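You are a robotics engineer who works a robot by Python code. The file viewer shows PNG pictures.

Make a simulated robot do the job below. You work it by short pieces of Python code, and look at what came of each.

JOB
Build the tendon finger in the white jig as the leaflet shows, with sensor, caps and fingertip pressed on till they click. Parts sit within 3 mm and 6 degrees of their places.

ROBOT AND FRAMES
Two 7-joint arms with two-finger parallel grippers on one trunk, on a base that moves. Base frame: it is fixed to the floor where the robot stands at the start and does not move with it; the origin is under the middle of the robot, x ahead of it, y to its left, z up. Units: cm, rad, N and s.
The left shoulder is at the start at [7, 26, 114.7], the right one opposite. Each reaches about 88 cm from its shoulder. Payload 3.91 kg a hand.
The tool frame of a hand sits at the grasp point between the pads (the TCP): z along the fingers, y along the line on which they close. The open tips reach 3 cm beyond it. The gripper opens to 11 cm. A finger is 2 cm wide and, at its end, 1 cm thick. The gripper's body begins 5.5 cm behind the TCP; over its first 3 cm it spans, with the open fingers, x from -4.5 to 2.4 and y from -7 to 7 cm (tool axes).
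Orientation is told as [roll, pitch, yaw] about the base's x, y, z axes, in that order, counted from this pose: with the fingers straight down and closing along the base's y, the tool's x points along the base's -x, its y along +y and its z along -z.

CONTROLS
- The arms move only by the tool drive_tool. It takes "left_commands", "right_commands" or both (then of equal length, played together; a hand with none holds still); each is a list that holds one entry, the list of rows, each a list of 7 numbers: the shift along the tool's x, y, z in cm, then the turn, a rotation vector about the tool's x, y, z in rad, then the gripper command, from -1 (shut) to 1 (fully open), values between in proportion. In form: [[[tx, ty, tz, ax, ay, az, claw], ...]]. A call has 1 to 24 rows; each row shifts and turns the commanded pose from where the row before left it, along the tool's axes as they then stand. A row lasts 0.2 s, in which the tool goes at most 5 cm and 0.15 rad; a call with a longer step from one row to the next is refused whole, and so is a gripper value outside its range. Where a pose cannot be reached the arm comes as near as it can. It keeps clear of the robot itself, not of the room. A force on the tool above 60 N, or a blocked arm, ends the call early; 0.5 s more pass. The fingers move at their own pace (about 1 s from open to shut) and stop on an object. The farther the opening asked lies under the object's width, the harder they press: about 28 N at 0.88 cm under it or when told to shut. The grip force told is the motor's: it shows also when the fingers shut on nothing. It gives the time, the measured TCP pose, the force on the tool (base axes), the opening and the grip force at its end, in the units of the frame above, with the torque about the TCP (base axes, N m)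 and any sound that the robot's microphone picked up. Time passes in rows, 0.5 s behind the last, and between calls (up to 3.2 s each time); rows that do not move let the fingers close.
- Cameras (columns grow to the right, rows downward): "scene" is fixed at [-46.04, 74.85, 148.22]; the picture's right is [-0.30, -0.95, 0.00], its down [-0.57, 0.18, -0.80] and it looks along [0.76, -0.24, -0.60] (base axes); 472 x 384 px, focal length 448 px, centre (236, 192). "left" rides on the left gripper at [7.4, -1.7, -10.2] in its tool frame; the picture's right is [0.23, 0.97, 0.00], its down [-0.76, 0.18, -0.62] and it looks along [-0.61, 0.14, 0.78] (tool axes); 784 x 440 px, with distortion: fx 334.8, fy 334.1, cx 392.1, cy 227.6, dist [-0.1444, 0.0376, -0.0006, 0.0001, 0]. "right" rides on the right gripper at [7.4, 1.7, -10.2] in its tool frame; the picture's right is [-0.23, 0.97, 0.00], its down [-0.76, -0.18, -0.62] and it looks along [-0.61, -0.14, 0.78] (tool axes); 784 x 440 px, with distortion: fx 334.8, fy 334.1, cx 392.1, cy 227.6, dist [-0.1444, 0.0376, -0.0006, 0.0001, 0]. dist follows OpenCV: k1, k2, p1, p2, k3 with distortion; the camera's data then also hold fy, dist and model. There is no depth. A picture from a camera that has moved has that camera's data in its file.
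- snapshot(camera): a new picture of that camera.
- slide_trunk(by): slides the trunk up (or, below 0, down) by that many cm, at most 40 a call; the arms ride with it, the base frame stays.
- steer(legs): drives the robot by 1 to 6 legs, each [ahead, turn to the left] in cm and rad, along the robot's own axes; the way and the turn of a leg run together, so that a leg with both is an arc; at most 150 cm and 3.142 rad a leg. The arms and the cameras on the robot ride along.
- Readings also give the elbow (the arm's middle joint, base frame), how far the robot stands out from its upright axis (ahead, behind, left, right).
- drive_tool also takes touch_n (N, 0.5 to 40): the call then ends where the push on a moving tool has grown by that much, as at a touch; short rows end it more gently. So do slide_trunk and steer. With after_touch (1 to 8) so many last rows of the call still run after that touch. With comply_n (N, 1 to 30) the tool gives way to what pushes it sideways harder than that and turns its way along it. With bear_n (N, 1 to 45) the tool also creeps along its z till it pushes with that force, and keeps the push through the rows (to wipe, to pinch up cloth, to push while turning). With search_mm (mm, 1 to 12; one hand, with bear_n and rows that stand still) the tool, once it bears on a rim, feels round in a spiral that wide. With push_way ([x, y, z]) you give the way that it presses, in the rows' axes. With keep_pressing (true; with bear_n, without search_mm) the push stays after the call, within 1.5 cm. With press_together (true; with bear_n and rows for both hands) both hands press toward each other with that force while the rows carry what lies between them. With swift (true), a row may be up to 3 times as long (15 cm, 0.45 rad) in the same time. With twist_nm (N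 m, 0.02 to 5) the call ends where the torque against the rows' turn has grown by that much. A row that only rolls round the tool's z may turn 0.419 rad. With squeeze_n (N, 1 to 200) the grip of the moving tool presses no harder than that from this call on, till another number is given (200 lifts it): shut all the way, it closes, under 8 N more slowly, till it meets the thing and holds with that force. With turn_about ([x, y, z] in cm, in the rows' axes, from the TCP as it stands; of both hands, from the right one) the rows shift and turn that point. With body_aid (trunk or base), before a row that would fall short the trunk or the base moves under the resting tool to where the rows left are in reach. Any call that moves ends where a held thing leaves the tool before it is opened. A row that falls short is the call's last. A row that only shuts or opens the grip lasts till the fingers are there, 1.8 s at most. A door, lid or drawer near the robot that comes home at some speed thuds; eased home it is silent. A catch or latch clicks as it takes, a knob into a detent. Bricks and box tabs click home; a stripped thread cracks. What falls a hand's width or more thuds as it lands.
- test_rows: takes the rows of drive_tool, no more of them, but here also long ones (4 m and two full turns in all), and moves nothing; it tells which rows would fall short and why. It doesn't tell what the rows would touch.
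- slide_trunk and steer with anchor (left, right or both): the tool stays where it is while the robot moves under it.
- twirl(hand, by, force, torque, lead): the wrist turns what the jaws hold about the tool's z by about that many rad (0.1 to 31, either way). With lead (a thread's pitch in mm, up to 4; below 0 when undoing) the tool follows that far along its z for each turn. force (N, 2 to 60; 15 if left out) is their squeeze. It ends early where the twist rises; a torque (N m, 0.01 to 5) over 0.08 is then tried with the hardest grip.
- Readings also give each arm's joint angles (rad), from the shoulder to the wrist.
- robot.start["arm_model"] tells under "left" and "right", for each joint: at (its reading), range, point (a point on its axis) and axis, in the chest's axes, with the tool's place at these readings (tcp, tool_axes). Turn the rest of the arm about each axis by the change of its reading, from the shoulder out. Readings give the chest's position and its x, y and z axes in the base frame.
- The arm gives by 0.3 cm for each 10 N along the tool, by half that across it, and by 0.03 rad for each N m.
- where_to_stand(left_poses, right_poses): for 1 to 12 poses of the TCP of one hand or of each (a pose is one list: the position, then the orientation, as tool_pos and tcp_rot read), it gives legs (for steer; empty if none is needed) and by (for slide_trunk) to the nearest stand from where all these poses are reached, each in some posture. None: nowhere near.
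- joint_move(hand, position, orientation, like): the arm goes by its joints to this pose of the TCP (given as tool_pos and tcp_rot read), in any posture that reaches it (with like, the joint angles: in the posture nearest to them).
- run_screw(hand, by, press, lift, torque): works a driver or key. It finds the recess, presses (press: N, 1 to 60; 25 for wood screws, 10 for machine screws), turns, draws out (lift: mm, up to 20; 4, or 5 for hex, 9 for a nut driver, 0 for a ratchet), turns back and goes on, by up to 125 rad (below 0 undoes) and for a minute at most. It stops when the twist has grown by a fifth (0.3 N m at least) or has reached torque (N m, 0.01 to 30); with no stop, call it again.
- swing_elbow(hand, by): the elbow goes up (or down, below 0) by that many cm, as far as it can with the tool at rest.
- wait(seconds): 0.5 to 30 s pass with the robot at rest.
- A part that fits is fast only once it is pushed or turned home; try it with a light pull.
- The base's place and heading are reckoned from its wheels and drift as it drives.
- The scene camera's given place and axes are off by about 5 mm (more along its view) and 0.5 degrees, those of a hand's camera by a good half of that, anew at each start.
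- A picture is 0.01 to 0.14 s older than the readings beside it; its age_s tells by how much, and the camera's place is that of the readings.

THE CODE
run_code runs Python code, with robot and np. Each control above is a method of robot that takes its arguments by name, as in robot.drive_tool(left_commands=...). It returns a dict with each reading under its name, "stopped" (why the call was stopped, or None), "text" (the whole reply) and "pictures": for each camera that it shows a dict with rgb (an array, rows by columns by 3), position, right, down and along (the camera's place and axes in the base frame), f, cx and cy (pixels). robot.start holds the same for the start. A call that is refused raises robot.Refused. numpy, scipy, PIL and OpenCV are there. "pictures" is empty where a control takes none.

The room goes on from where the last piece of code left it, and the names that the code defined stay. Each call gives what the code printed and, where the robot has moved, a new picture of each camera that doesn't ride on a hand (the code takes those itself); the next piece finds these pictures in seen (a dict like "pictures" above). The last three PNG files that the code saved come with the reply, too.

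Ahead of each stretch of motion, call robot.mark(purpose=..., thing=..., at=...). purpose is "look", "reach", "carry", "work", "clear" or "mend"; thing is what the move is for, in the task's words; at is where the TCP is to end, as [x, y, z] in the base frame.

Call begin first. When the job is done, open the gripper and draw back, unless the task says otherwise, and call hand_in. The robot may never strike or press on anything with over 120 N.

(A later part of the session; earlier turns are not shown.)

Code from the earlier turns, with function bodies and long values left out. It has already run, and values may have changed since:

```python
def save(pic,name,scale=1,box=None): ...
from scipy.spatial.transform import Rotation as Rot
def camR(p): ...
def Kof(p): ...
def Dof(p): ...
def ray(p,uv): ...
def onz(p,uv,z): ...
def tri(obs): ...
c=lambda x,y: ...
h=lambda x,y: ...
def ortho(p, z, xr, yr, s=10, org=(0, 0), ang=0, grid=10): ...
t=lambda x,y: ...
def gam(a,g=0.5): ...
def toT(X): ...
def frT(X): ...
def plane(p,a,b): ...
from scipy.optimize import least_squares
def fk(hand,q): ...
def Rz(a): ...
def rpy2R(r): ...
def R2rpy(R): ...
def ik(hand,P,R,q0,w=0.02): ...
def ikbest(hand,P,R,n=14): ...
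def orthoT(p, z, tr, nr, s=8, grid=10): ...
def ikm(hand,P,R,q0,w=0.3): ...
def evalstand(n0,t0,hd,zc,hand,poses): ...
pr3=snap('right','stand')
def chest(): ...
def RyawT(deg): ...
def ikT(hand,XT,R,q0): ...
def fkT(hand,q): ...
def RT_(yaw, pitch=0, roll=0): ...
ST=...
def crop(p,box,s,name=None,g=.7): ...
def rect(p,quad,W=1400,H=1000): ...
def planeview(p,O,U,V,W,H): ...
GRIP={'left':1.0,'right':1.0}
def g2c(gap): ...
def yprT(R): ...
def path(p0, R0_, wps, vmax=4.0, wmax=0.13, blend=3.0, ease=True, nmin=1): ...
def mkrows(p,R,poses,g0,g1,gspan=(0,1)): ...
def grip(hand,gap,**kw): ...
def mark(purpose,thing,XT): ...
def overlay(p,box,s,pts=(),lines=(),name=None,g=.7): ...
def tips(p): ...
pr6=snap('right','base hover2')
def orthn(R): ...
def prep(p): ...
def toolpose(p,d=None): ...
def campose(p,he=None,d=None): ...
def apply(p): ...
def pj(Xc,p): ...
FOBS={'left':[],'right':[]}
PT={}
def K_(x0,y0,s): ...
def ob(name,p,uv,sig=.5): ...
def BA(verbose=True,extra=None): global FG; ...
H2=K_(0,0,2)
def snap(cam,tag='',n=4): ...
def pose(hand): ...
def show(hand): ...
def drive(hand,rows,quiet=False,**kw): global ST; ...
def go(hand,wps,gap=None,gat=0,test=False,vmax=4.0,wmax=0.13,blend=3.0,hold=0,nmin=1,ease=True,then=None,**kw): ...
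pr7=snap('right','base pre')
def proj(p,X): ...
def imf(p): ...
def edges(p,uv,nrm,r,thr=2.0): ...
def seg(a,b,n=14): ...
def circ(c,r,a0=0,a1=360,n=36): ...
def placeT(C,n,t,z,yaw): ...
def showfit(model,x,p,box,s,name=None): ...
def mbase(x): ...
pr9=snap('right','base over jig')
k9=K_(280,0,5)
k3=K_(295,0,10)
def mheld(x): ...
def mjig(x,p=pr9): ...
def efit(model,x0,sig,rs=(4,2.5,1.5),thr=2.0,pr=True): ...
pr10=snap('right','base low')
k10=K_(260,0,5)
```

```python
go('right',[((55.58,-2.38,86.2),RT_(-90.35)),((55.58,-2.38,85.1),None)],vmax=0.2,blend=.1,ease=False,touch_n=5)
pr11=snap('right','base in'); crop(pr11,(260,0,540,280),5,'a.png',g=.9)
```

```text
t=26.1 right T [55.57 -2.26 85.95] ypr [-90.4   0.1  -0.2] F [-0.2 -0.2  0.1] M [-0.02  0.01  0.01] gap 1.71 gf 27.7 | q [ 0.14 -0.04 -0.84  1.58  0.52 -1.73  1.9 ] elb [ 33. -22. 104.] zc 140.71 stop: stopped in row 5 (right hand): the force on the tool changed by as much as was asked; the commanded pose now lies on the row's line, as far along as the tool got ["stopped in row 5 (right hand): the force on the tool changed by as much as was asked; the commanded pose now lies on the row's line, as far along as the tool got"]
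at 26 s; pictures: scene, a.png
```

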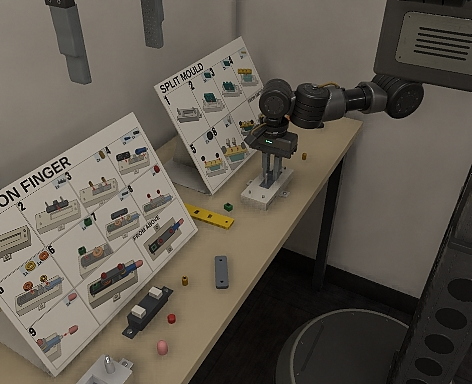

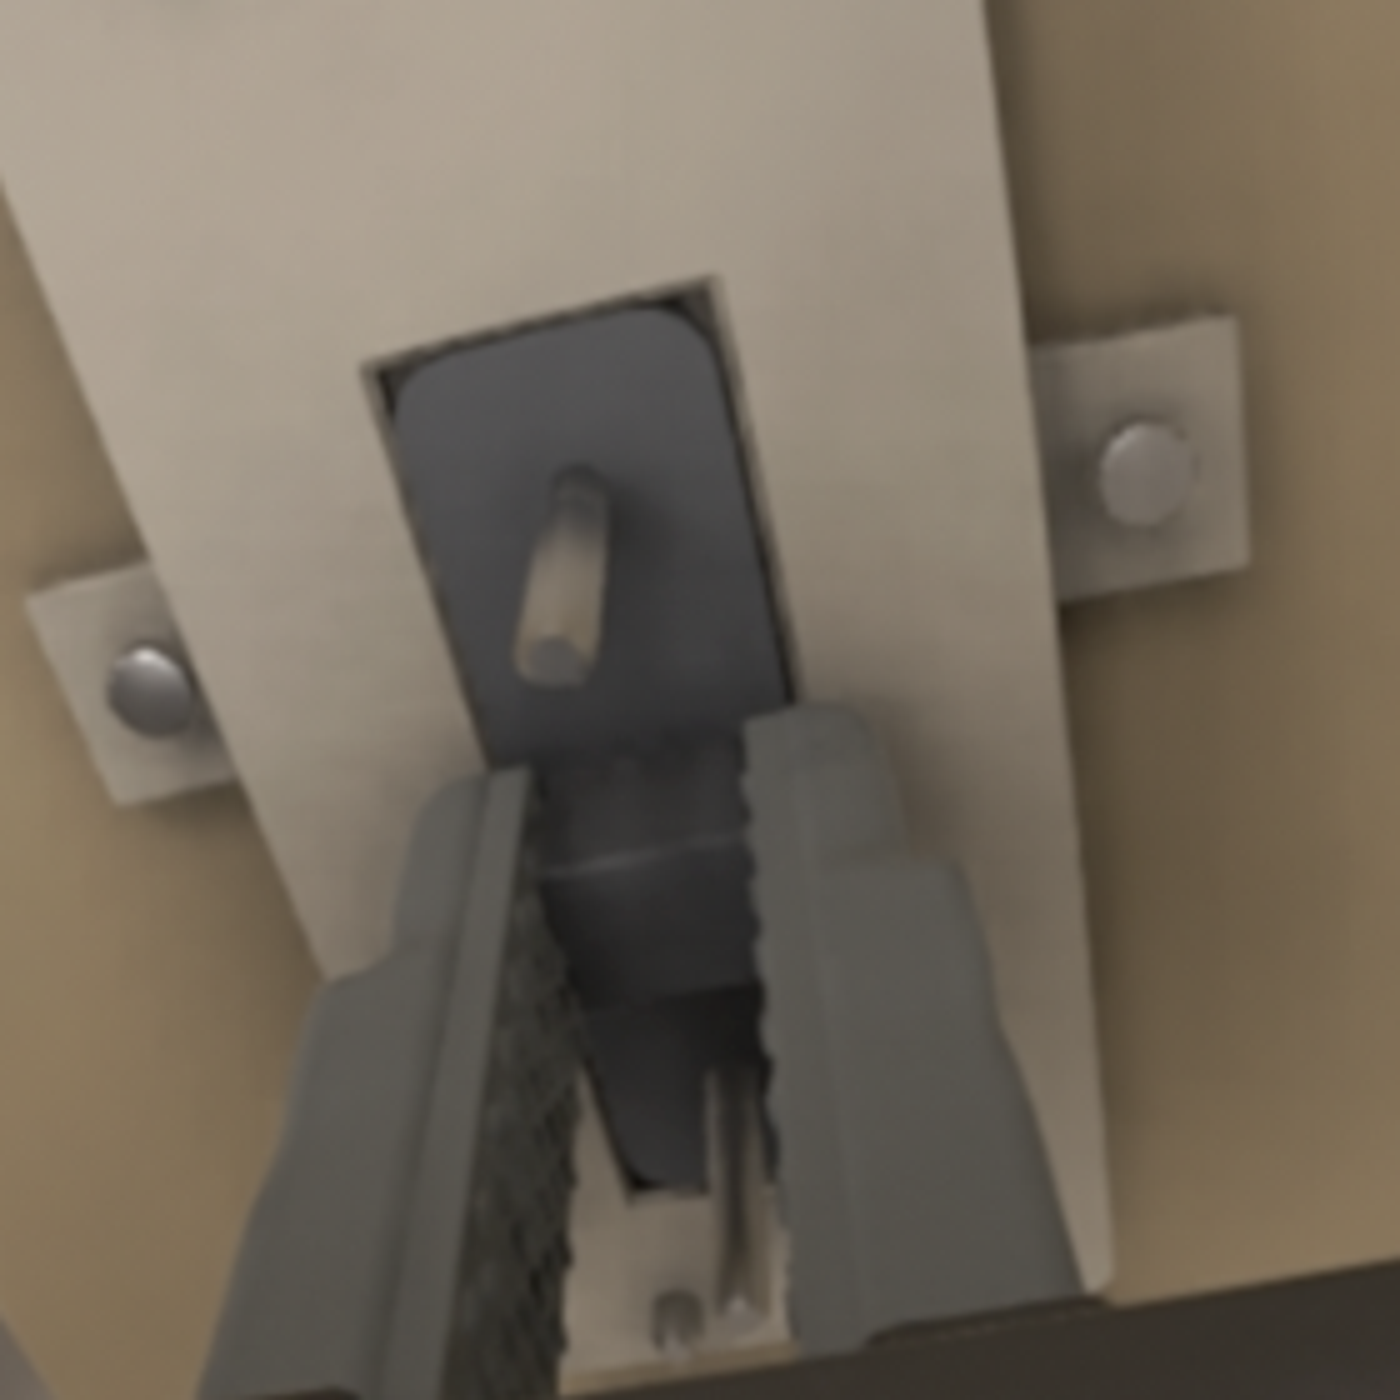

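```python
for n,a in [('pkA',(358,367)),('pkB',(721,273)),('jC',(1115,1280)),('tabF1',(1239,314)),('tabF2',(1250,566)),('tabN1',(23,601)),('tabN2',(118,810)),('scrN',(150,691)),('scrF',(1148,472))]: ob(n,pr11,k10(*a))
for z in [82.1,82.3,82.5]:
    a,b,c_=[toT(onz(pr11,k10(*uv),z)) for uv in [(358,367),(721,273),(629,1205)]]; print(z,a,b,c_,a[1]-c_[1],(a[1]+c_[1])/2,b[0]-a[0])
def extra(P):
    r=[(P['pkA'][2]-P['pkB'][2])/.02,(P['pkA'][2]-P['jC'][2])/.05]+[(P['tabF1'][2]-P[n][2])/.02 for n in ['tabF2','tabN1','tabN2']]+[(P['scrN'][2]-P['scrF'][2])/.03]
    r+=[(P['b1'][2]-P[n][2])/.03 for n in ['b2','b3','b4']]+[(P['s1'][2]-P[n][2])/.03 for n in ['s2','s3','s4']]+[(P['pinfar'][2]-P['pinnear'][2])/.02]+[(P['l2f1'][2]-P[n][2])/.03 for n in ['l2f2','l2f3']]
    return r
BA(extra=extra)
```

```text
82.1 [54.107  2.002 82.1  ] [57.036  2.011 82.1  ] [54.063 -6.955 82.1  ] 8.957112339557494 -2.4766337401587775 2.9283801130256535
82.3 [54.153  2.039 82.3  ] [57.039  2.048 82.3  ] [54.11  -6.788 82.3  ] 8.826666793109682 -2.374362318030439 2.88573309358798
82.5 [54.2    2.076 82.5  ] [57.043  2.084 82.5  ] [54.157 -6.62  82.5  ] 8.696221246661867 -2.272090895902103 2.8430860741502997
HE R [-0.532 -0.168  0.339] [-0.113 -0.026 -0.198] sd [0.052 0.036 0.092] [0.121 0.13  0.116]
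HE L [0. 0. 0.] [0. 0. 0.] sd [0.3 0.3 0.3] FG [0.954 2.991 0.136] cost 29.63182670307179 106
5 stand 10 rms 0.51 d [-0.01  0.    0.01] [-0.01 -0.   -0.04] [('tcorner', array([-0.2, -1.3]))]
6 base hi 12 rms 0.22 d [ 0.02 -0.01 -0.02] [-0.06 -0.    0.03] []
8 base hover 14 rms 0.26 d [-0.02  0.01  0.01] [0.04 0.03 0.11] []
9 base hover2 8 rms 0.30 d [-0.01 -0.03 -0.03] [-0.01  0.   -0.05] []
10 base pre 6 rms 0.49 d [-0.02  0.03  0.03] [ 0.01 -0.01  0.  ] []
12 base over jig 9 rms 0.26 d [-0.02 -0.06  0.02] [-0.01  0.02 -0.01] []
13 base low 9 rms 0.12 d [0.06 0.01 0.02] [ 0.01 -0.01  0.01] []
14 base in 9 rms 0.25 d [ 0.    0.02 -0.04] [-0.03 -0.04 -0.02] []
{('right', -1, -1, 3.57): array([0.3, 1.7])}
b1 [ 50.76 -32.93  82.29] [0.06 0.04 0.13]
b2 [ 51.36 -31.3   82.31] [0.06 0.04 0.13]
b3 [ 52.64 -31.83  82.28] [0.06 0.04 0.13]
b4 [ 52.02 -33.41  82.29] [0.07 0.04 0.13]
pinfar [ 54.48 -33.5   83.79] [0.08 0.04 0.13]
nut [ 62.4  -17.85  81.49] [0.06 0.1  0.15]
tcorner [ 44.47 -50.02  80.03] [0.41 0.45 0.56]
l2R [ 66.11 -32.9   80.61] [0.22 0.08 0.28]
l2f1 [ 66.66 -32.12  80.94] [0.19 0.07 0.22]
l2f2 [ 66.73 -22.03  80.94] [0.12 0.14 0.22]
l2f3 [ 66.79 -11.86  80.94] [0.08 0.22 0.22]
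s1 [ 55.41 -40.12  80.9 ] [0.12 0.07 0.16]
s2 [ 56.48 -39.04  80.9 ] [0.12 0.07 0.16]
s3 [ 57.71 -40.35  80.9 ] [0.13 0.07 0.16]
s4 [ 56.62 -41.45  80.9 ] [0.13 0.07 0.16]
orange [ 65.31 -39.38  80.83] [0.25 0.08 0.28]
bluehole [ 75.88 -43.74  80.89] [0.38 0.13 0.32]
pinnear [ 48.93 -31.25  83.79] [0.06 0.04 0.13]
pkA [54.14  2.05 82.1 ] [0.04 0.06 0.18]
pkB [57.06  2.04 82.1 ] [0.04 0.05 0.19]
jC [59.19 -9.32 82.09] [0.11 0.09 0.18]
tabF1 [61.39  0.44 80.34] [0.09 0.04 0.26]
tabF2 [61.37 -1.93 80.34] [0.11 0.05 0.26]
tabN1 [49.84  0.46 80.34] [0.05 0.12 0.26]
tabN2 [49.82 -1.89 80.35] [0.04 0.14 0.26]
scrN [50.84 -0.64 80.69] [0.04 0.18 0.36]
scrF [60.41 -0.72 80.69] [0.13 0.05 0.36]
at 26 s; pictures: none, as the robot has not moved
```

```python
def rel(hand,dTs,gap=None,**kw):
    p,R=pose(hand); g=GRIP[hand] if gap is None else g2c(gap)
    return drive(hand,[[float(v) for v in np.r_[R.T@frT(d),0,0,0,g]] for d in dTs],**kw)
rel('right',[(0,-.16,0),(0,0,-.12),(0,0,-.15),(0,0,-.15),(0,0,-.15),(0,0,-.15)],touch_n=7)
pr12=snap('right','base in2'); crop(pr12,(260,0,540,280),5,'a.png',g=.9)
```

```text
t=27.6 right T [55.55 -2.33 85.88] ypr [-90.4  -0.   -0.2] F [ 0.7  2.2 -0.4] M [ 0.11 -0.01  0.05] gap 1.71 gf 27.9 | q [ 0.14 -0.04 -0.84  1.58  0.52 -1.73  1.9 ] elb [ 33. -22. 104.] zc 140.6 stop: stopped in row 5 (right hand): the force on the tool changed by as much as was asked; the commanded pose now lies on the row's line, as far along as the tool got ["stopped in row 5 (right hand): the force on the tool changed by as much as was asked; the commanded pose now lies on the row's line, as far along as the tool got"]
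at 28 s; pictures: scene, a.png
```

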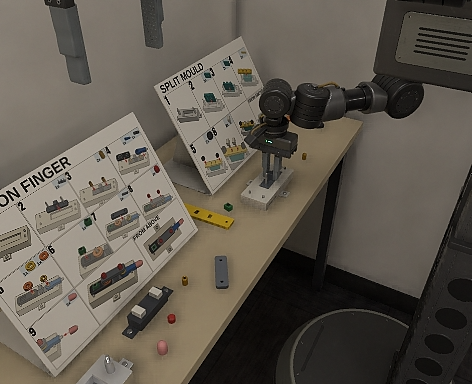

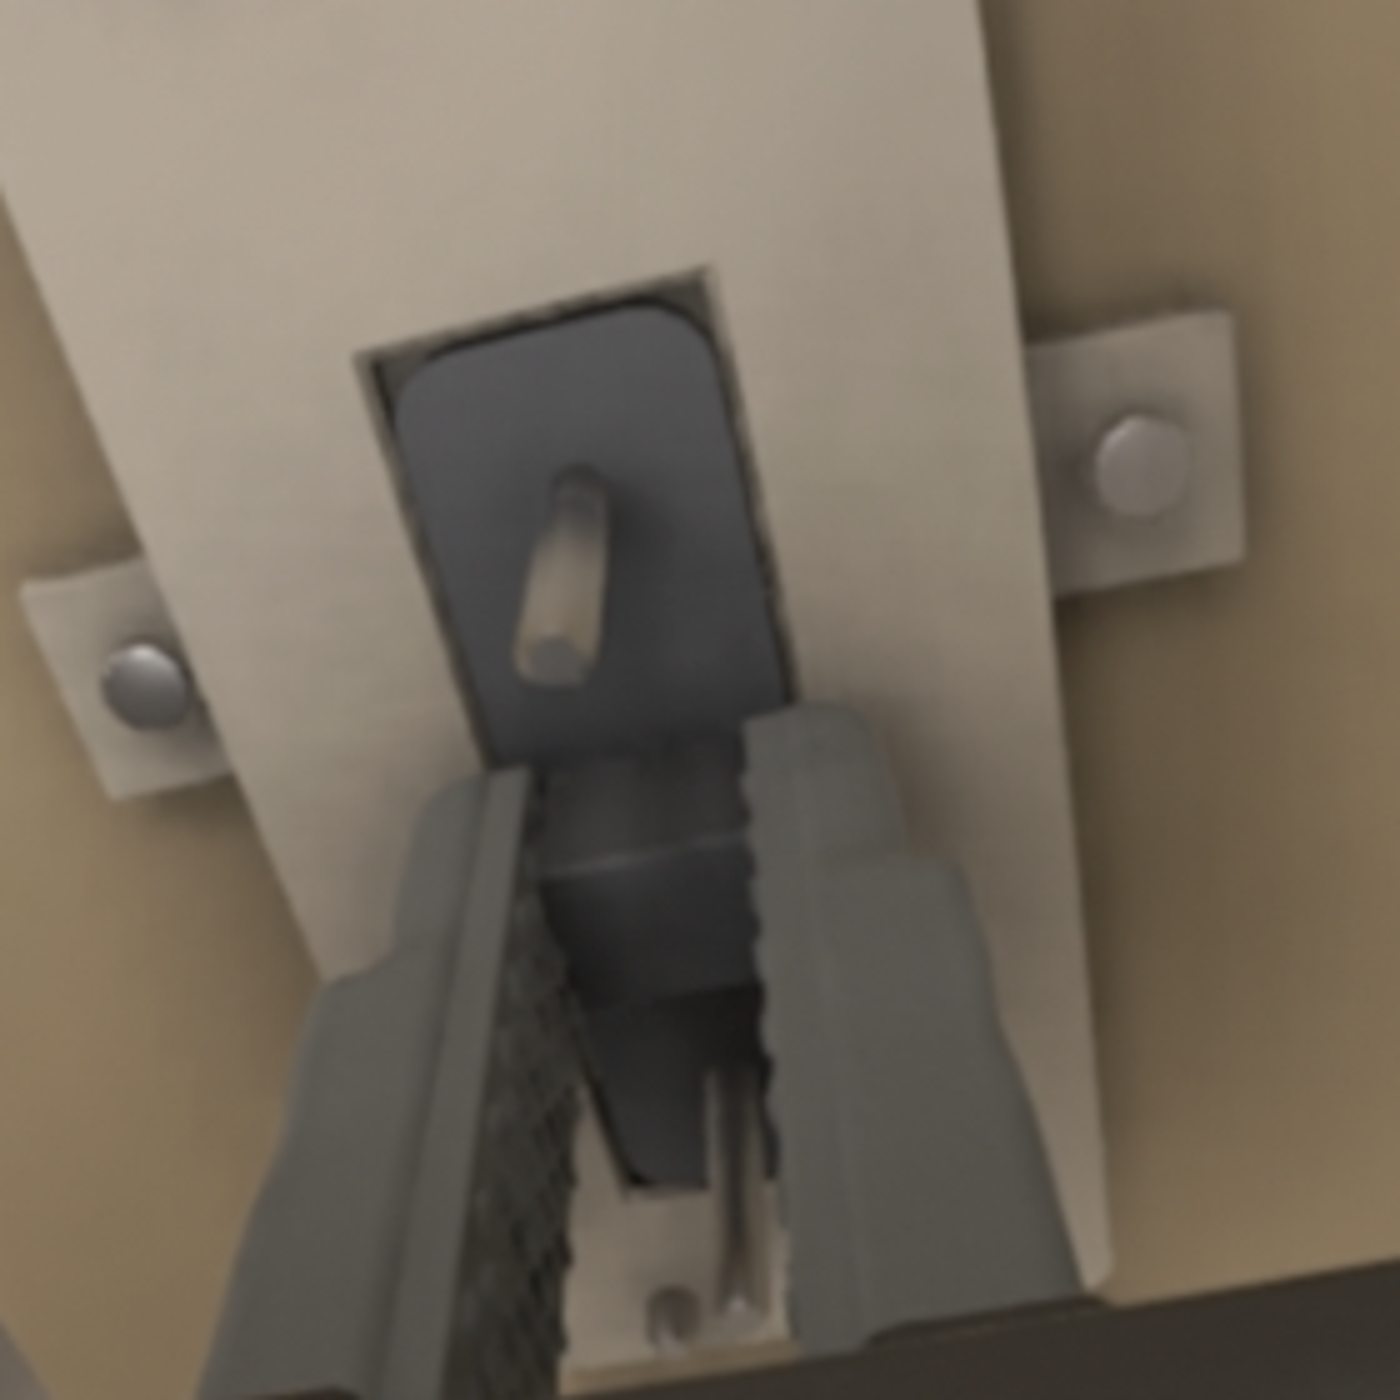

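```python
B1=toT(onz(pr6,H2(1364,20),81.8)); print(B1,toT(onz(pr3,H2(526,74),81.5)))
mark('clear','grey base link with two pins',(55.55,-2.3,90.3))
p,R=pose('right')
rows=[[0,0,0,0,0,0,g2c(3.2)]]+mkrows(p,R,path(p,R,[(frT((55.55,-2.3,90.3)),RT_(-90.35))],vmax=2),g2c(3.2),g2c(3.2))
drive('right',rows)
pr13=snap('right','base left'); crop(pr13,(260,0,540,280),5,'a.png',g=.8)
mark('reach','first brass bushing',(B1[0],B1[1],83.5))
go('right',[((55,-8,90.3),None),((B1[0],B1[1],86.5),RT_(-90.35))],vmax=3.5)
pr14=snap('right','bush1 hover'); save(gam(pr14['rgb'],.8),'b.png',2)
```

```text
[ 52.756 -19.002  81.8  ] [ 52.713 -18.875  81.5  ]
t=29.3 right T [55.56 -2.46 90.43] ypr [-90.4  -0.   -0.1] F [0.4 0.1 0.2] M [-0.01 -0.02  0.02] gap 3.2 gf 0.0 | q [ 0.19  0.   -0.9   1.72  0.53 -1.88  1.96] elb [ 35. -24. 104.] zc 140.78 stop: None []
t=31.0 right T [ 52.65 -18.87  86.44] ypr [-90.3  -0.1  -0.1] F [-0.1 -0.1 -0.1] M [-0.01  0.01 -0.01] gap 3.2 gf 0.0 | q [-0.08  0.17 -0.53  1.89  0.58 -1.77  1.54] elb [ 25. -31. 103.] zc 140.78 stop: None []
at 31 s; pictures: scene, a.png, b.png
```

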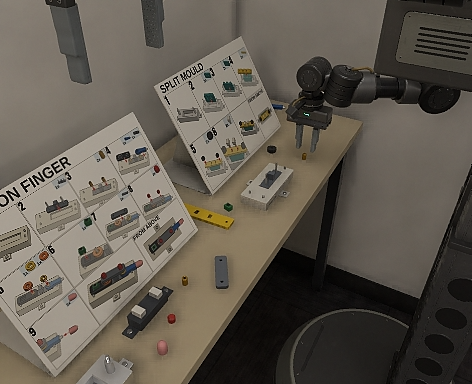

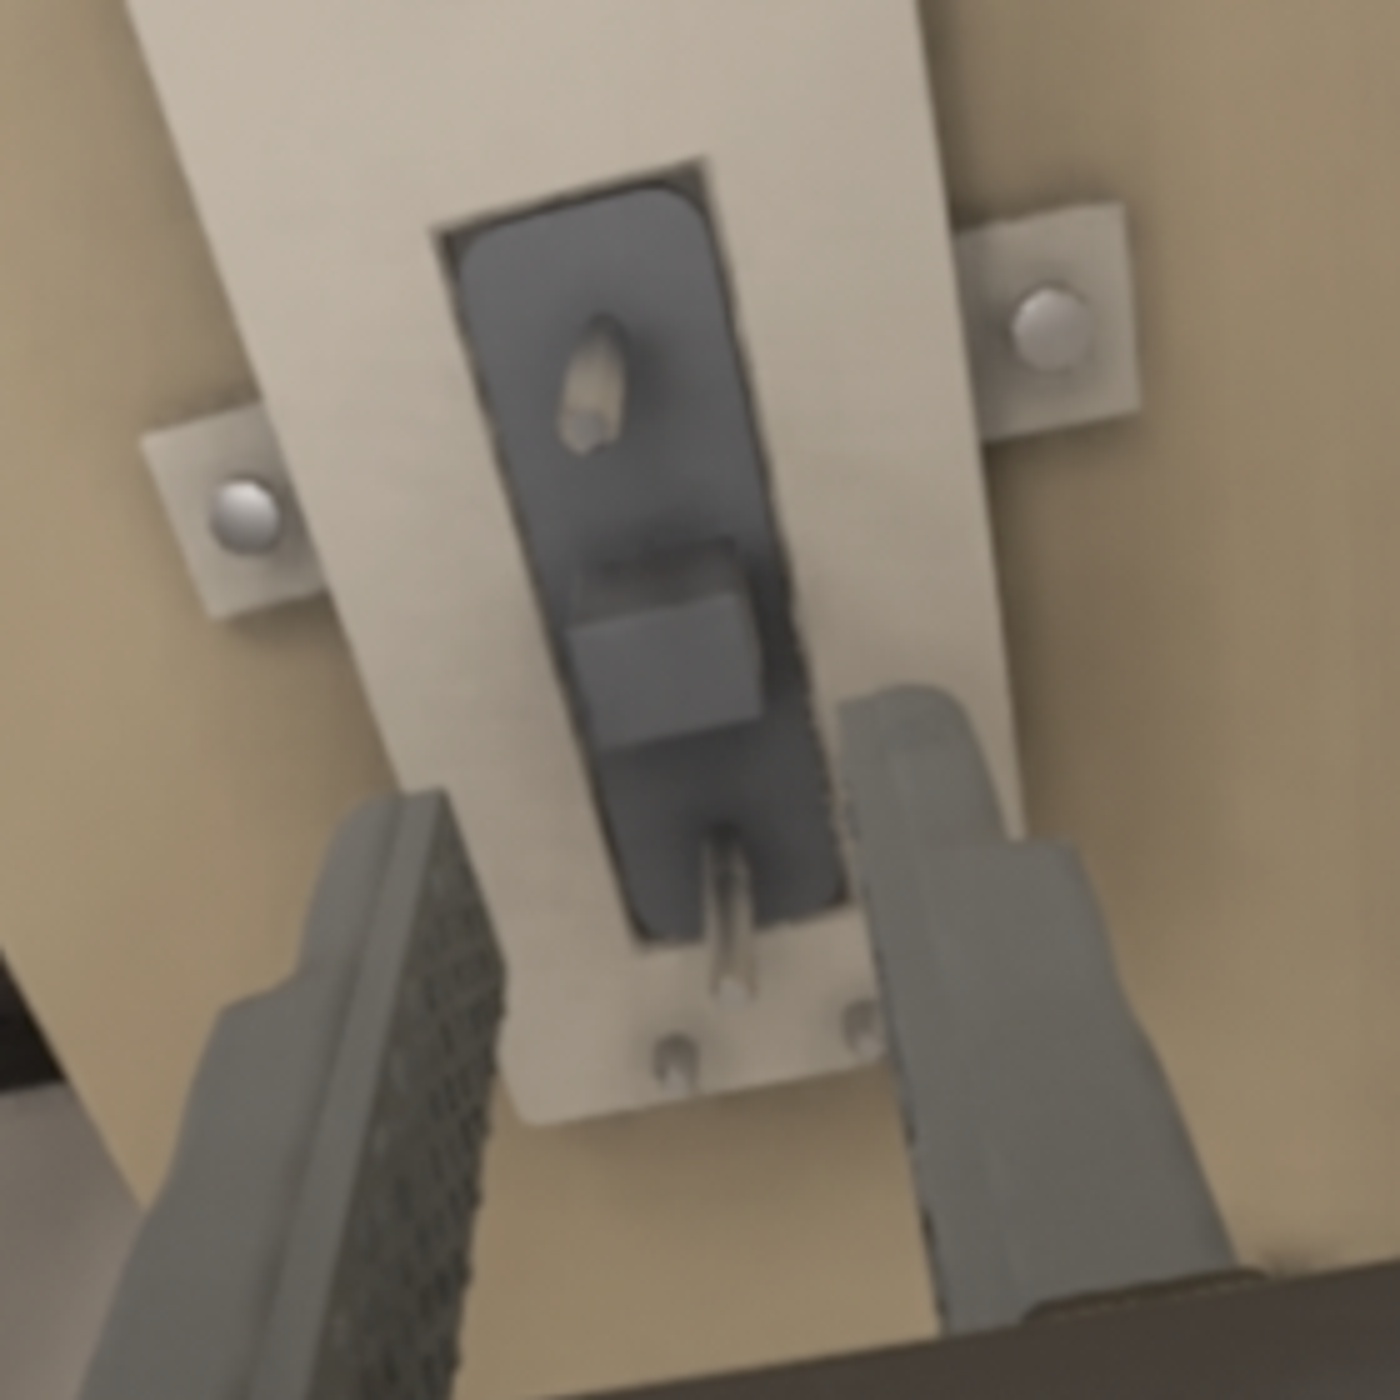

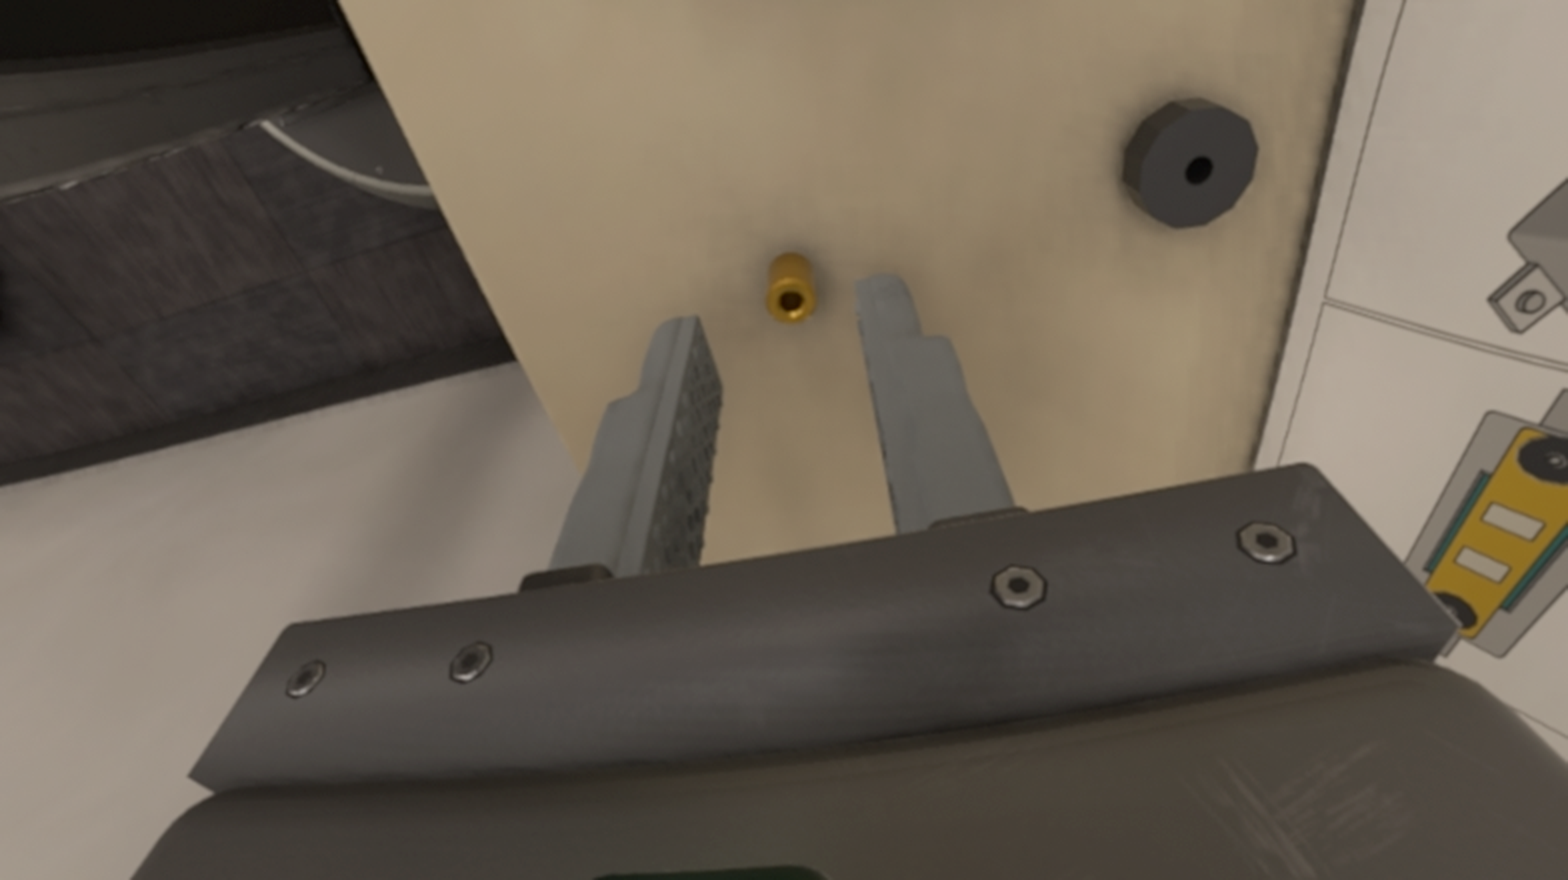

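```python
for n,a in [('pkA',(351,357)),('pkB',(716,264)),('jC',(1112,1276)),('tabF1',(1232,308)),('tabF2',(1246,558)),('tabN1',(18,590)),('tabN2',(113,803)),('scrN',(145,686)),('scrF',(1143,464)),('P1',(552,659)),('P2',(740,1312))]: ob(n,pr12,k10(*a))
for n,a in [('pkA',(428,229)),('pkB',(711,154)),('tabF1',(1124,202)),('tabF2',(1139,412)),('tabN1',(138,441)),('tabN2',(213,622)),('scrN',(245,517)),('scrF',(1051,328)),('P1',(584,431)),('P2',(732,987))]: ob(n,pr13,k10(*a))
ob('nut',pr14,H2(1198.5,170)); ob('l2f2',pr14,H2(1324,300))
ob('bush1',pr14,H2(791.5,300));ob('bush1',pr6,H2(1364,20),.7)
FOBS['right']+=[(1,-1,3.2,k10(444,788)),(1,1,3.2,k10(836,706)),(-1,-1,3.2,k10(509,965))]
BA(extra=extra)
save(np.hstack([crop(pr14,(370,115,420,175),12),crop(pr6,(640,0,700,60),12)]),'a.png')
```

```text
HE R [-0.523 -0.172  0.337] [-0.138 -0.002 -0.198] sd [0.048 0.034 0.087] [0.117 0.122 0.113]
HE L [0. 0. 0.] [0. 0. 0.] sd [0.3 0.3 0.3] FG [0.946 2.993 0.142] cost 40.48405163606131 153
5 stand 10 rms 0.56 d [-0.02  0.    0.01] [-0.01  0.02 -0.04] [('tcorner', array([-0.2, -1.4]))]
6 base hi 12 rms 0.23 d [ 0.02  0.   -0.02] [-0.04  0.    0.02] []
8 base hover 14 rms 0.25 d [-0.03  0.02  0.02] [0.06 0.04 0.1 ] []
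9 base hover2 9 rms 0.29 d [-0.01 -0.03 -0.04] [-0.04  0.   -0.04] []
10 base pre 6 rms 0.48 d [-0.02  0.02  0.02] [ 0.01 -0.01  0.  ] []
12 base over jig 9 rms 0.29 d [-0.03 -0.05  0.01] [-0.    0.04 -0.01] []
13 base low 9 rms 0.17 d [0.04 0.02 0.01] [ 0.01 -0.    0.01] []
14 base in 9 rms 0.24 d [-0.01  0.03 -0.06] [-0.03 -0.03 -0.02] []
15 base in2 11 rms 0.25 d [0.03 0.05 0.02] [-0.02 -0.05  0.02] []
16 base left 10 rms 0.27 d [ 0.   -0.06  0.02] [-0.01  0.   -0.02] []
17 bush1 hover 3 rms 0.09 d [ 0.02 -0.01 -0.  ] [-0.01 -0.01 -0.01] []
{('right', -1, -1, 3.57): array([0.2, 1.5])}
b1 [ 50.76 -32.93  82.26] [0.06 0.04 0.12]
b2 [ 51.36 -31.3   82.28] [0.05 0.03 0.12]
b3 [ 52.65 -31.83  82.25] [0.06 0.03 0.12]
b4 [ 52.02 -33.42  82.26] [0.06 0.04 0.12]
pinfar [ 54.48 -33.51  83.77] [0.07 0.03 0.12]
nut [ 62.49 -17.78  81.38] [0.05 0.05 0.11]
tcorner [ 44.49 -49.86  80.17] [0.4  0.44 0.55]
l2R [ 66.12 -32.88  80.63] [0.22 0.08 0.27]
l2f1 [ 66.58 -32.06  81.07] [0.1  0.05 0.13]
l2f2 [ 66.65 -22.02  81.07] [0.07 0.06 0.12]
l2f3 [ 66.72 -11.91  81.06] [0.06 0.11 0.13]
s1 [ 55.41 -40.09  80.92] [0.11 0.07 0.15]
s2 [ 56.48 -39.01  80.92] [0.11 0.06 0.15]
s3 [ 57.71 -40.32  80.93] [0.12 0.07 0.15]
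s4 [ 56.62 -41.42  80.92] [0.12 0.07 0.15]
orange [ 65.33 -39.36  80.82] [0.25 0.08 0.28]
bluehole [ 75.89 -43.71  80.91] [0.39 0.12 0.32]
pinnear [ 48.92 -31.26  83.76] [0.05 0.04 0.12]
pkA [54.15  2.07 82.16] [0.03 0.05 0.17]
pkB [57.06  2.07 82.16] [0.03 0.04 0.17]
jC [59.18 -9.24 82.14] [0.1  0.09 0.17]
tabF1 [61.39  0.44 80.29] [0.07 0.04 0.21]
tabF2 [61.38 -1.93 80.29] [0.09 0.04 0.21]
tabN1 [49.82  0.47 80.29] [0.04 0.1  0.21]
tabN2 [49.8  -1.89 80.3 ] [0.04 0.11 0.21]
scrN [50.87 -0.6  80.77] [0.04 0.12 0.26]
scrF [60.39 -0.67 80.77] [0.09 0.04 0.26]
P1 [55.58  0.61 85.7 ] [0.04 0.09 0.26]
P2 [55.62 -5.11 85.93] [0.09 0.13 0.2 ]
bush1 [ 52.8  -18.91  81.64] [0.04 0.04 0.11]
at 31 s; pictures: a.png
```

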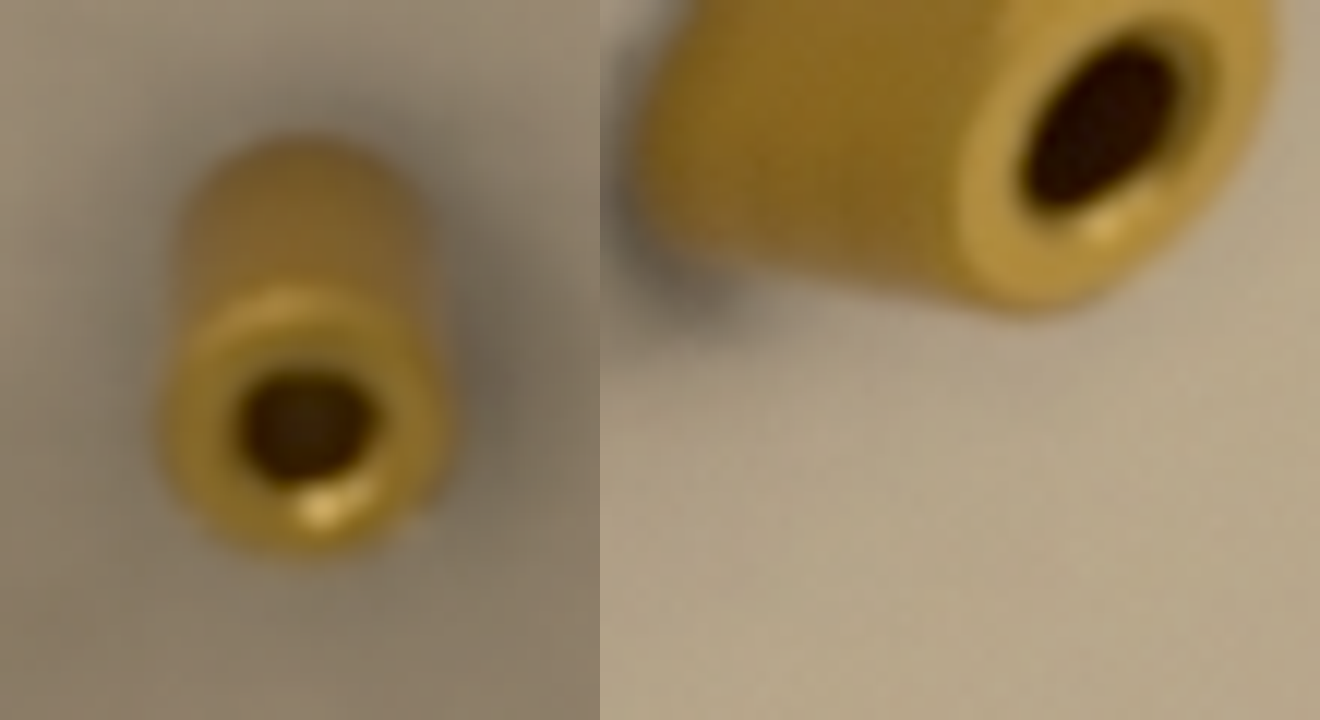

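```python
_ex0=extra
def extra(P):
    return _ex0(P)+[(P['P1'][2]-P['P2'][2])/.03,(np.linalg.norm(P['P1']-P['P2'])-6.0)/.03,(P['P1'][2]-85.74)/.1]
BA(False,extra); print(toT(PT['P1']),toT(PT['P2']),toT(PT['pkA']))
go('right',[((52.8,-18.88,85.3),RT_(-90.35)),((52.8,-18.88,83.55),None)],vmax=1.2,blend=1,gap=2.4)
pr15=snap('right','bush1 pre')
grip('right',0)
pr16=snap('right','bush1 held')
save(np.hstack([crop(pr15,(340,110,450,210),7),crop(pr16,(340,110,450,210),7)]),'a.png')
if 0.9<ST['right_finger_gap']<1.3:
    mark('carry','first brass bushing',(55.57,-5.32,86))
    go('right',[((52.8,-18.6,88),None),((54.8,-11,90.6),None),((55.57,-5.32,90.5),RT_(-90.35))],vmax=3)
    pr17=snap('right','bush1 over'); crop(pr17,(260,0,540,280),5,'b.png',g=.8)
```

```text
HE R [-0.507 -0.167  0.294] [-0.168 -0.011 -0.189] sd [0.046 0.034 0.075] [0.114 0.122 0.112]
HE L [0. 0. 0.] [0. 0. 0.] sd [0.3 0.3 0.3] FG [0.948 2.965 0.15 ] cost 42.98861497948448 156
[55.577  0.604 85.687] [55.577 -5.37  85.675] [54.146  2.071 82.158]
t=32.2 right T [ 52.96 -18.96  83.45] ypr [-90.4  -0.1  -0.2] F [-0.1 -0.1  0.2] M [-0.04 -0.01  0.04] gap 2.36 gf 0.0 | q [-0.1   0.11 -0.46  1.79  0.58 -1.68  1.47] elb [ 24. -29. 103.] zc 140.78 stop: None []
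t=33.0 right T [ 52.95 -19.02  83.47] ypr [-90.4  -0.2   0.3] F [-0.3  0.6 -0.6] M [ 0.   -0.03  0.04] gap 1.06 gf 28.0 | q [-0.1   0.11 -0.46  1.79  0.58 -1.67  1.46] elb [ 24. -29. 103.] zc 140.78 stop: None []
t=35.1 right T [55.56 -5.25 90.5 ] ypr [-90.4   0.1   0. ] F [0.1 0.4 0.3] M [-0.02  0.03 -0.05] gap 1.06 gf 27.8 | q [ 0.17  0.05 -0.86  1.78  0.52 -1.89  1.93] elb [ 34. -26. 104.] zc 140.78 stop: None []
at 35 s; pictures: scene, a.png, b.png
```

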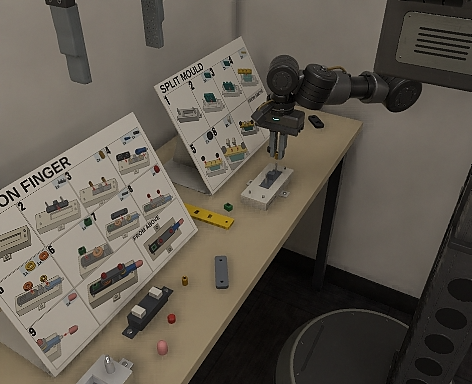

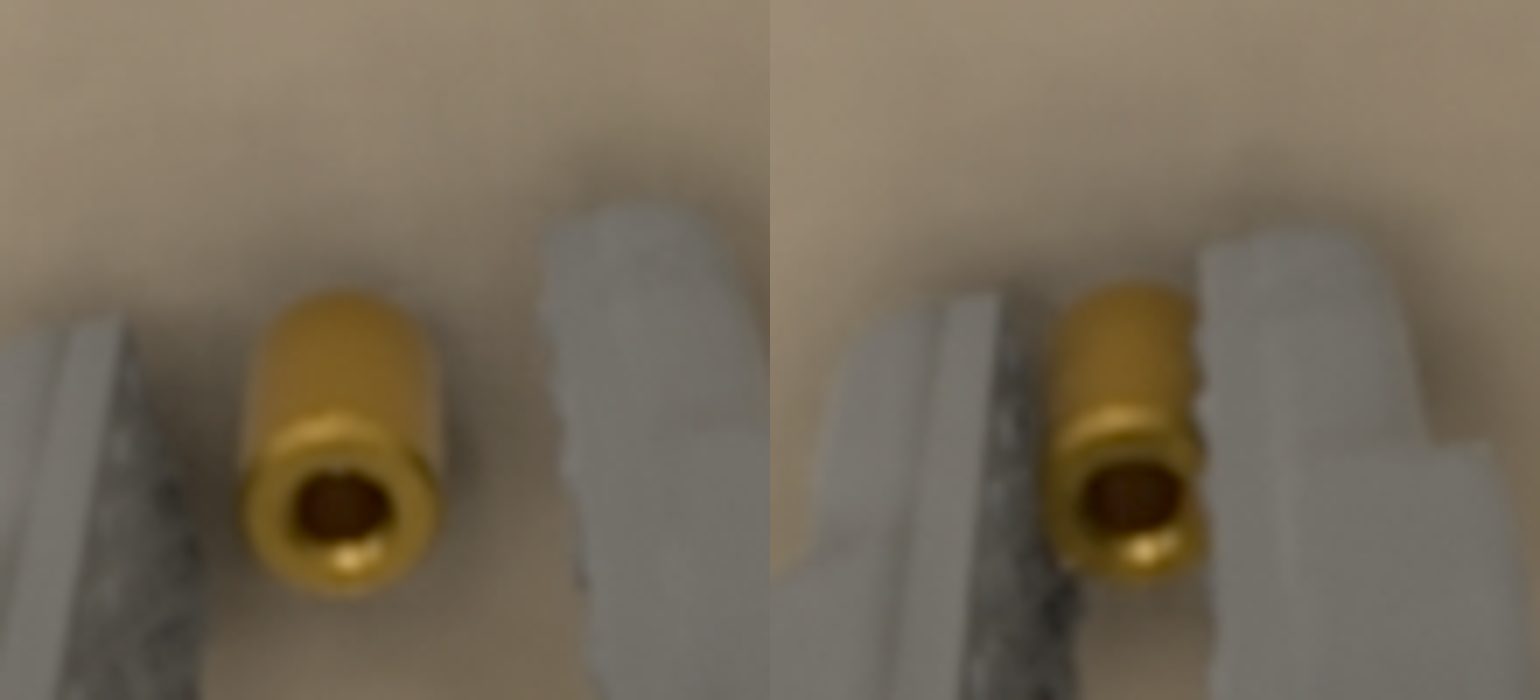

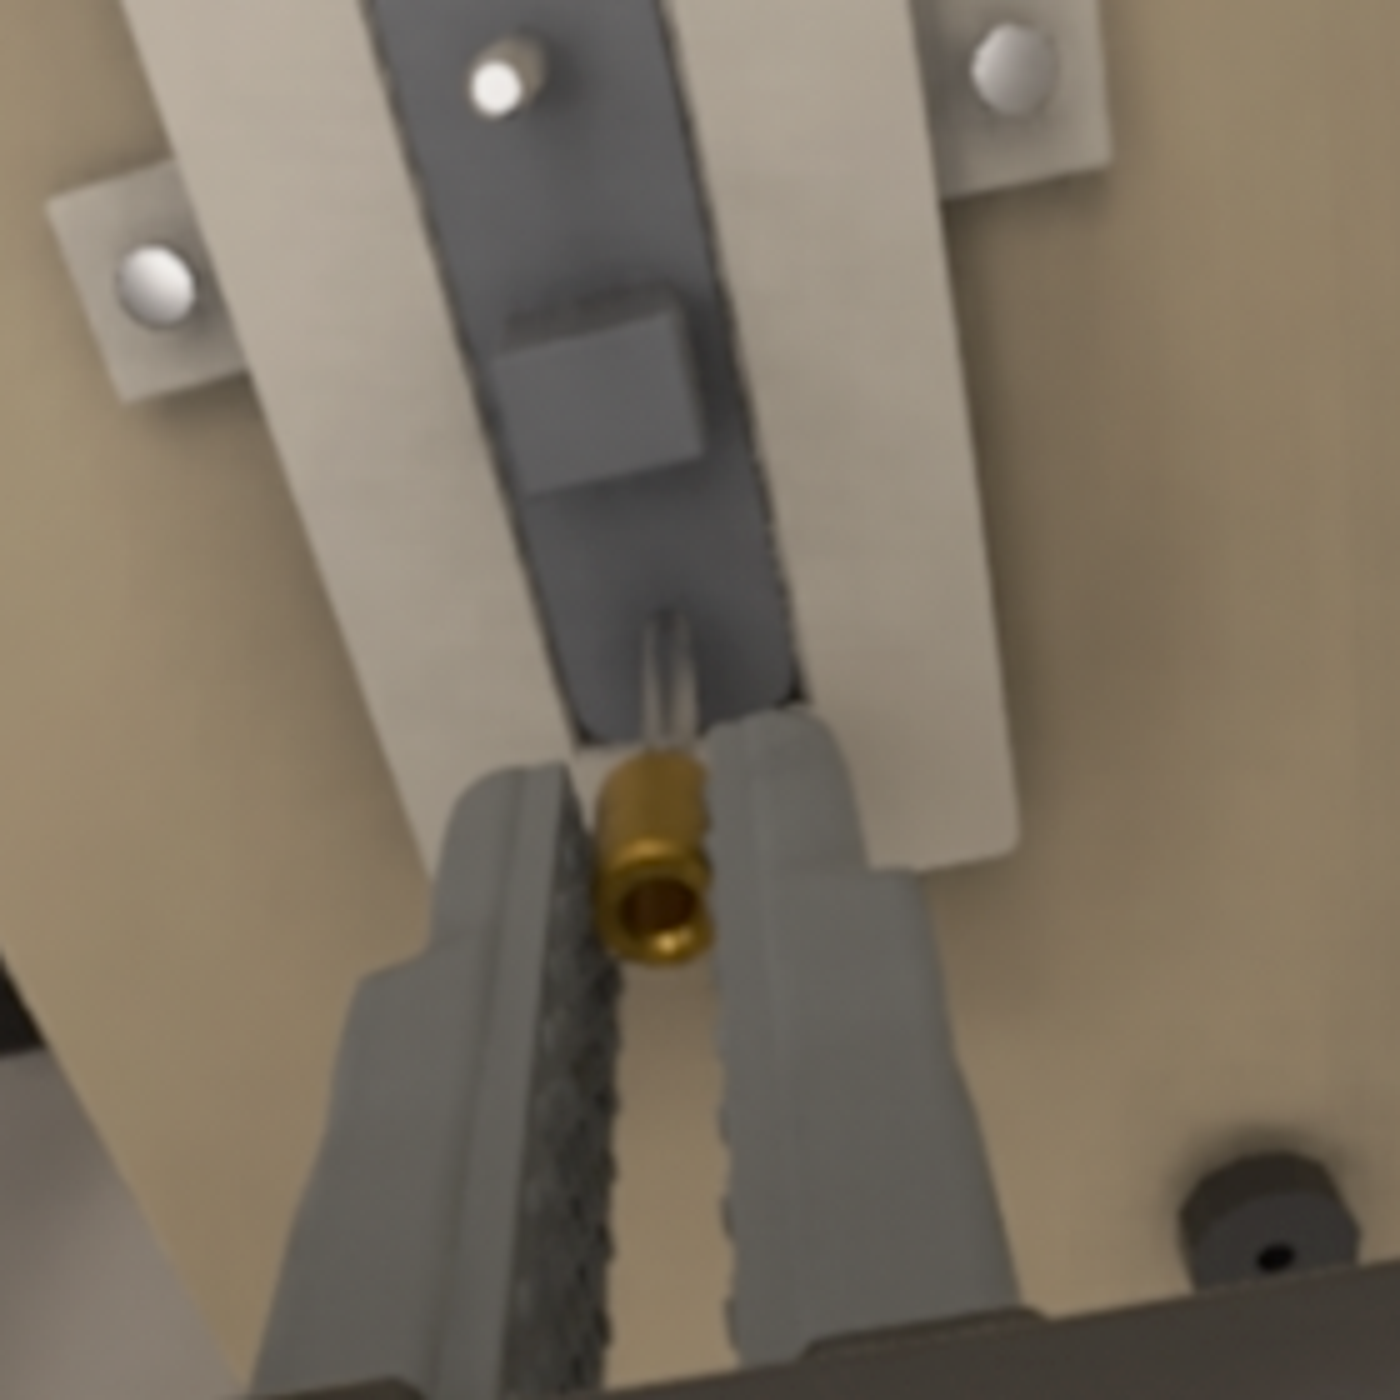

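```python
for n,a in [('jC',(1021,846)),('tabF2',(1112,162)),('tabN1',(45,203)),('tabN2',(126,405)),('scrN',(158,287)),('scrF',(1013,68)),('P1',(496,88)),('nut',(1275,1257))]: ob(n,pr17,k10(*a))
for n,a,b in [('B1',(488,356),(567,627)),('B2',(671,311),(733,590)),('B3',(702,455),(762,715)),('B4',(528,498),(601,753))]: ob(n,pr17,k10(*a)); ob(n,pr13,k10(*b))
kk=K_(340,110,7); ob('bush1',pr15,kk(343,507))
FOBS['right']+=[(1,-1,1.06,kk(1002-770,293)),(1,1,1.06,kk(1197-770,246))]
_ex1=extra
def extra(P): return _ex1(P)+[(P['B1'][2]-P[n][2])/.03 for n in ['B2','B3','B4']]+[((P['P1'][2]-P['B1'][2])-(P['pinfar'][2]-P['b1'][2]))/.03]
BA(False,extra); print({n:toT(PT[n]).round(2) for n in ['P1','P2','pkA','jC','B1','B2','B3','B4','bush1','tabF1','nut']})
def intool(p,uv,zt):
    o,d=ray(p,uv); o=(o-p['tp'])@p['tR']; d=d@p['tR']; return o+d*(zt-o[2])/d[2]
zt=pr15['tp'][2]-PT['bush1'][2]
bt=intool(pr17,k10(660,903),zt); print(bt,intool(pr16,kk(1133-770,496),zt))
print(toT(pr17['tp']),yprT(pr17['tR']),'bottom',toT(pr17['tp']+pr17['tR']@np.array([bt[0],bt[1],3.45])))
def tl(p,C): return np.array(C)@p['tR'].T+p['tp']
overlay(pr17,(360,110,430,205),12,lines=[tl(pr17,circ((bt[0],bt[1],zt-.02),.6)),tl(pr17,circ((bt[0],bt[1],3.40),.6)),circ(PT['P2'],.27),circ(PT['P2']-[0,0,3.3],.27)],name='a.png');
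```

```text
HE R [-0.525 -0.169  0.307] [-0.14  -0.011 -0.187] sd [0.041 0.031 0.072] [0.107 0.106 0.101]
HE L [0. 0. 0.] [0. 0. 0.] sd [0.3 0.3 0.3] FG [0.948 2.967 0.143] cost 49.68758326179528 186
{'P1': array([55.59,  0.61, 85.69]), 'P2': array([55.59, -5.36, 85.67]), 'pkA': array([54.17,  2.08, 82.23]), 'jC': array([59.17, -9.18, 82.21]), 'B1': array([54.73, -1.66, 84.16]), 'B2': array([56.46, -1.67, 84.16]), 'B3': array([56.45, -3.05, 84.16]), 'B4': array([54.72, -3.07, 84.16]), 'bush1': array([ 52.81, -18.91,  81.69]), 'tabF1': array([61.4 ,  0.43, 80.3 ]), 'nut': array([ 62.48, -17.79,  81.44])}
[0.101 0.011 1.754] [0.09  0.003 1.754]
[55.54  -5.247 90.551] [-90.38    0.116   0.034] bottom [55.554 -5.153 87.101]
at 35 s; pictures: a.png
```

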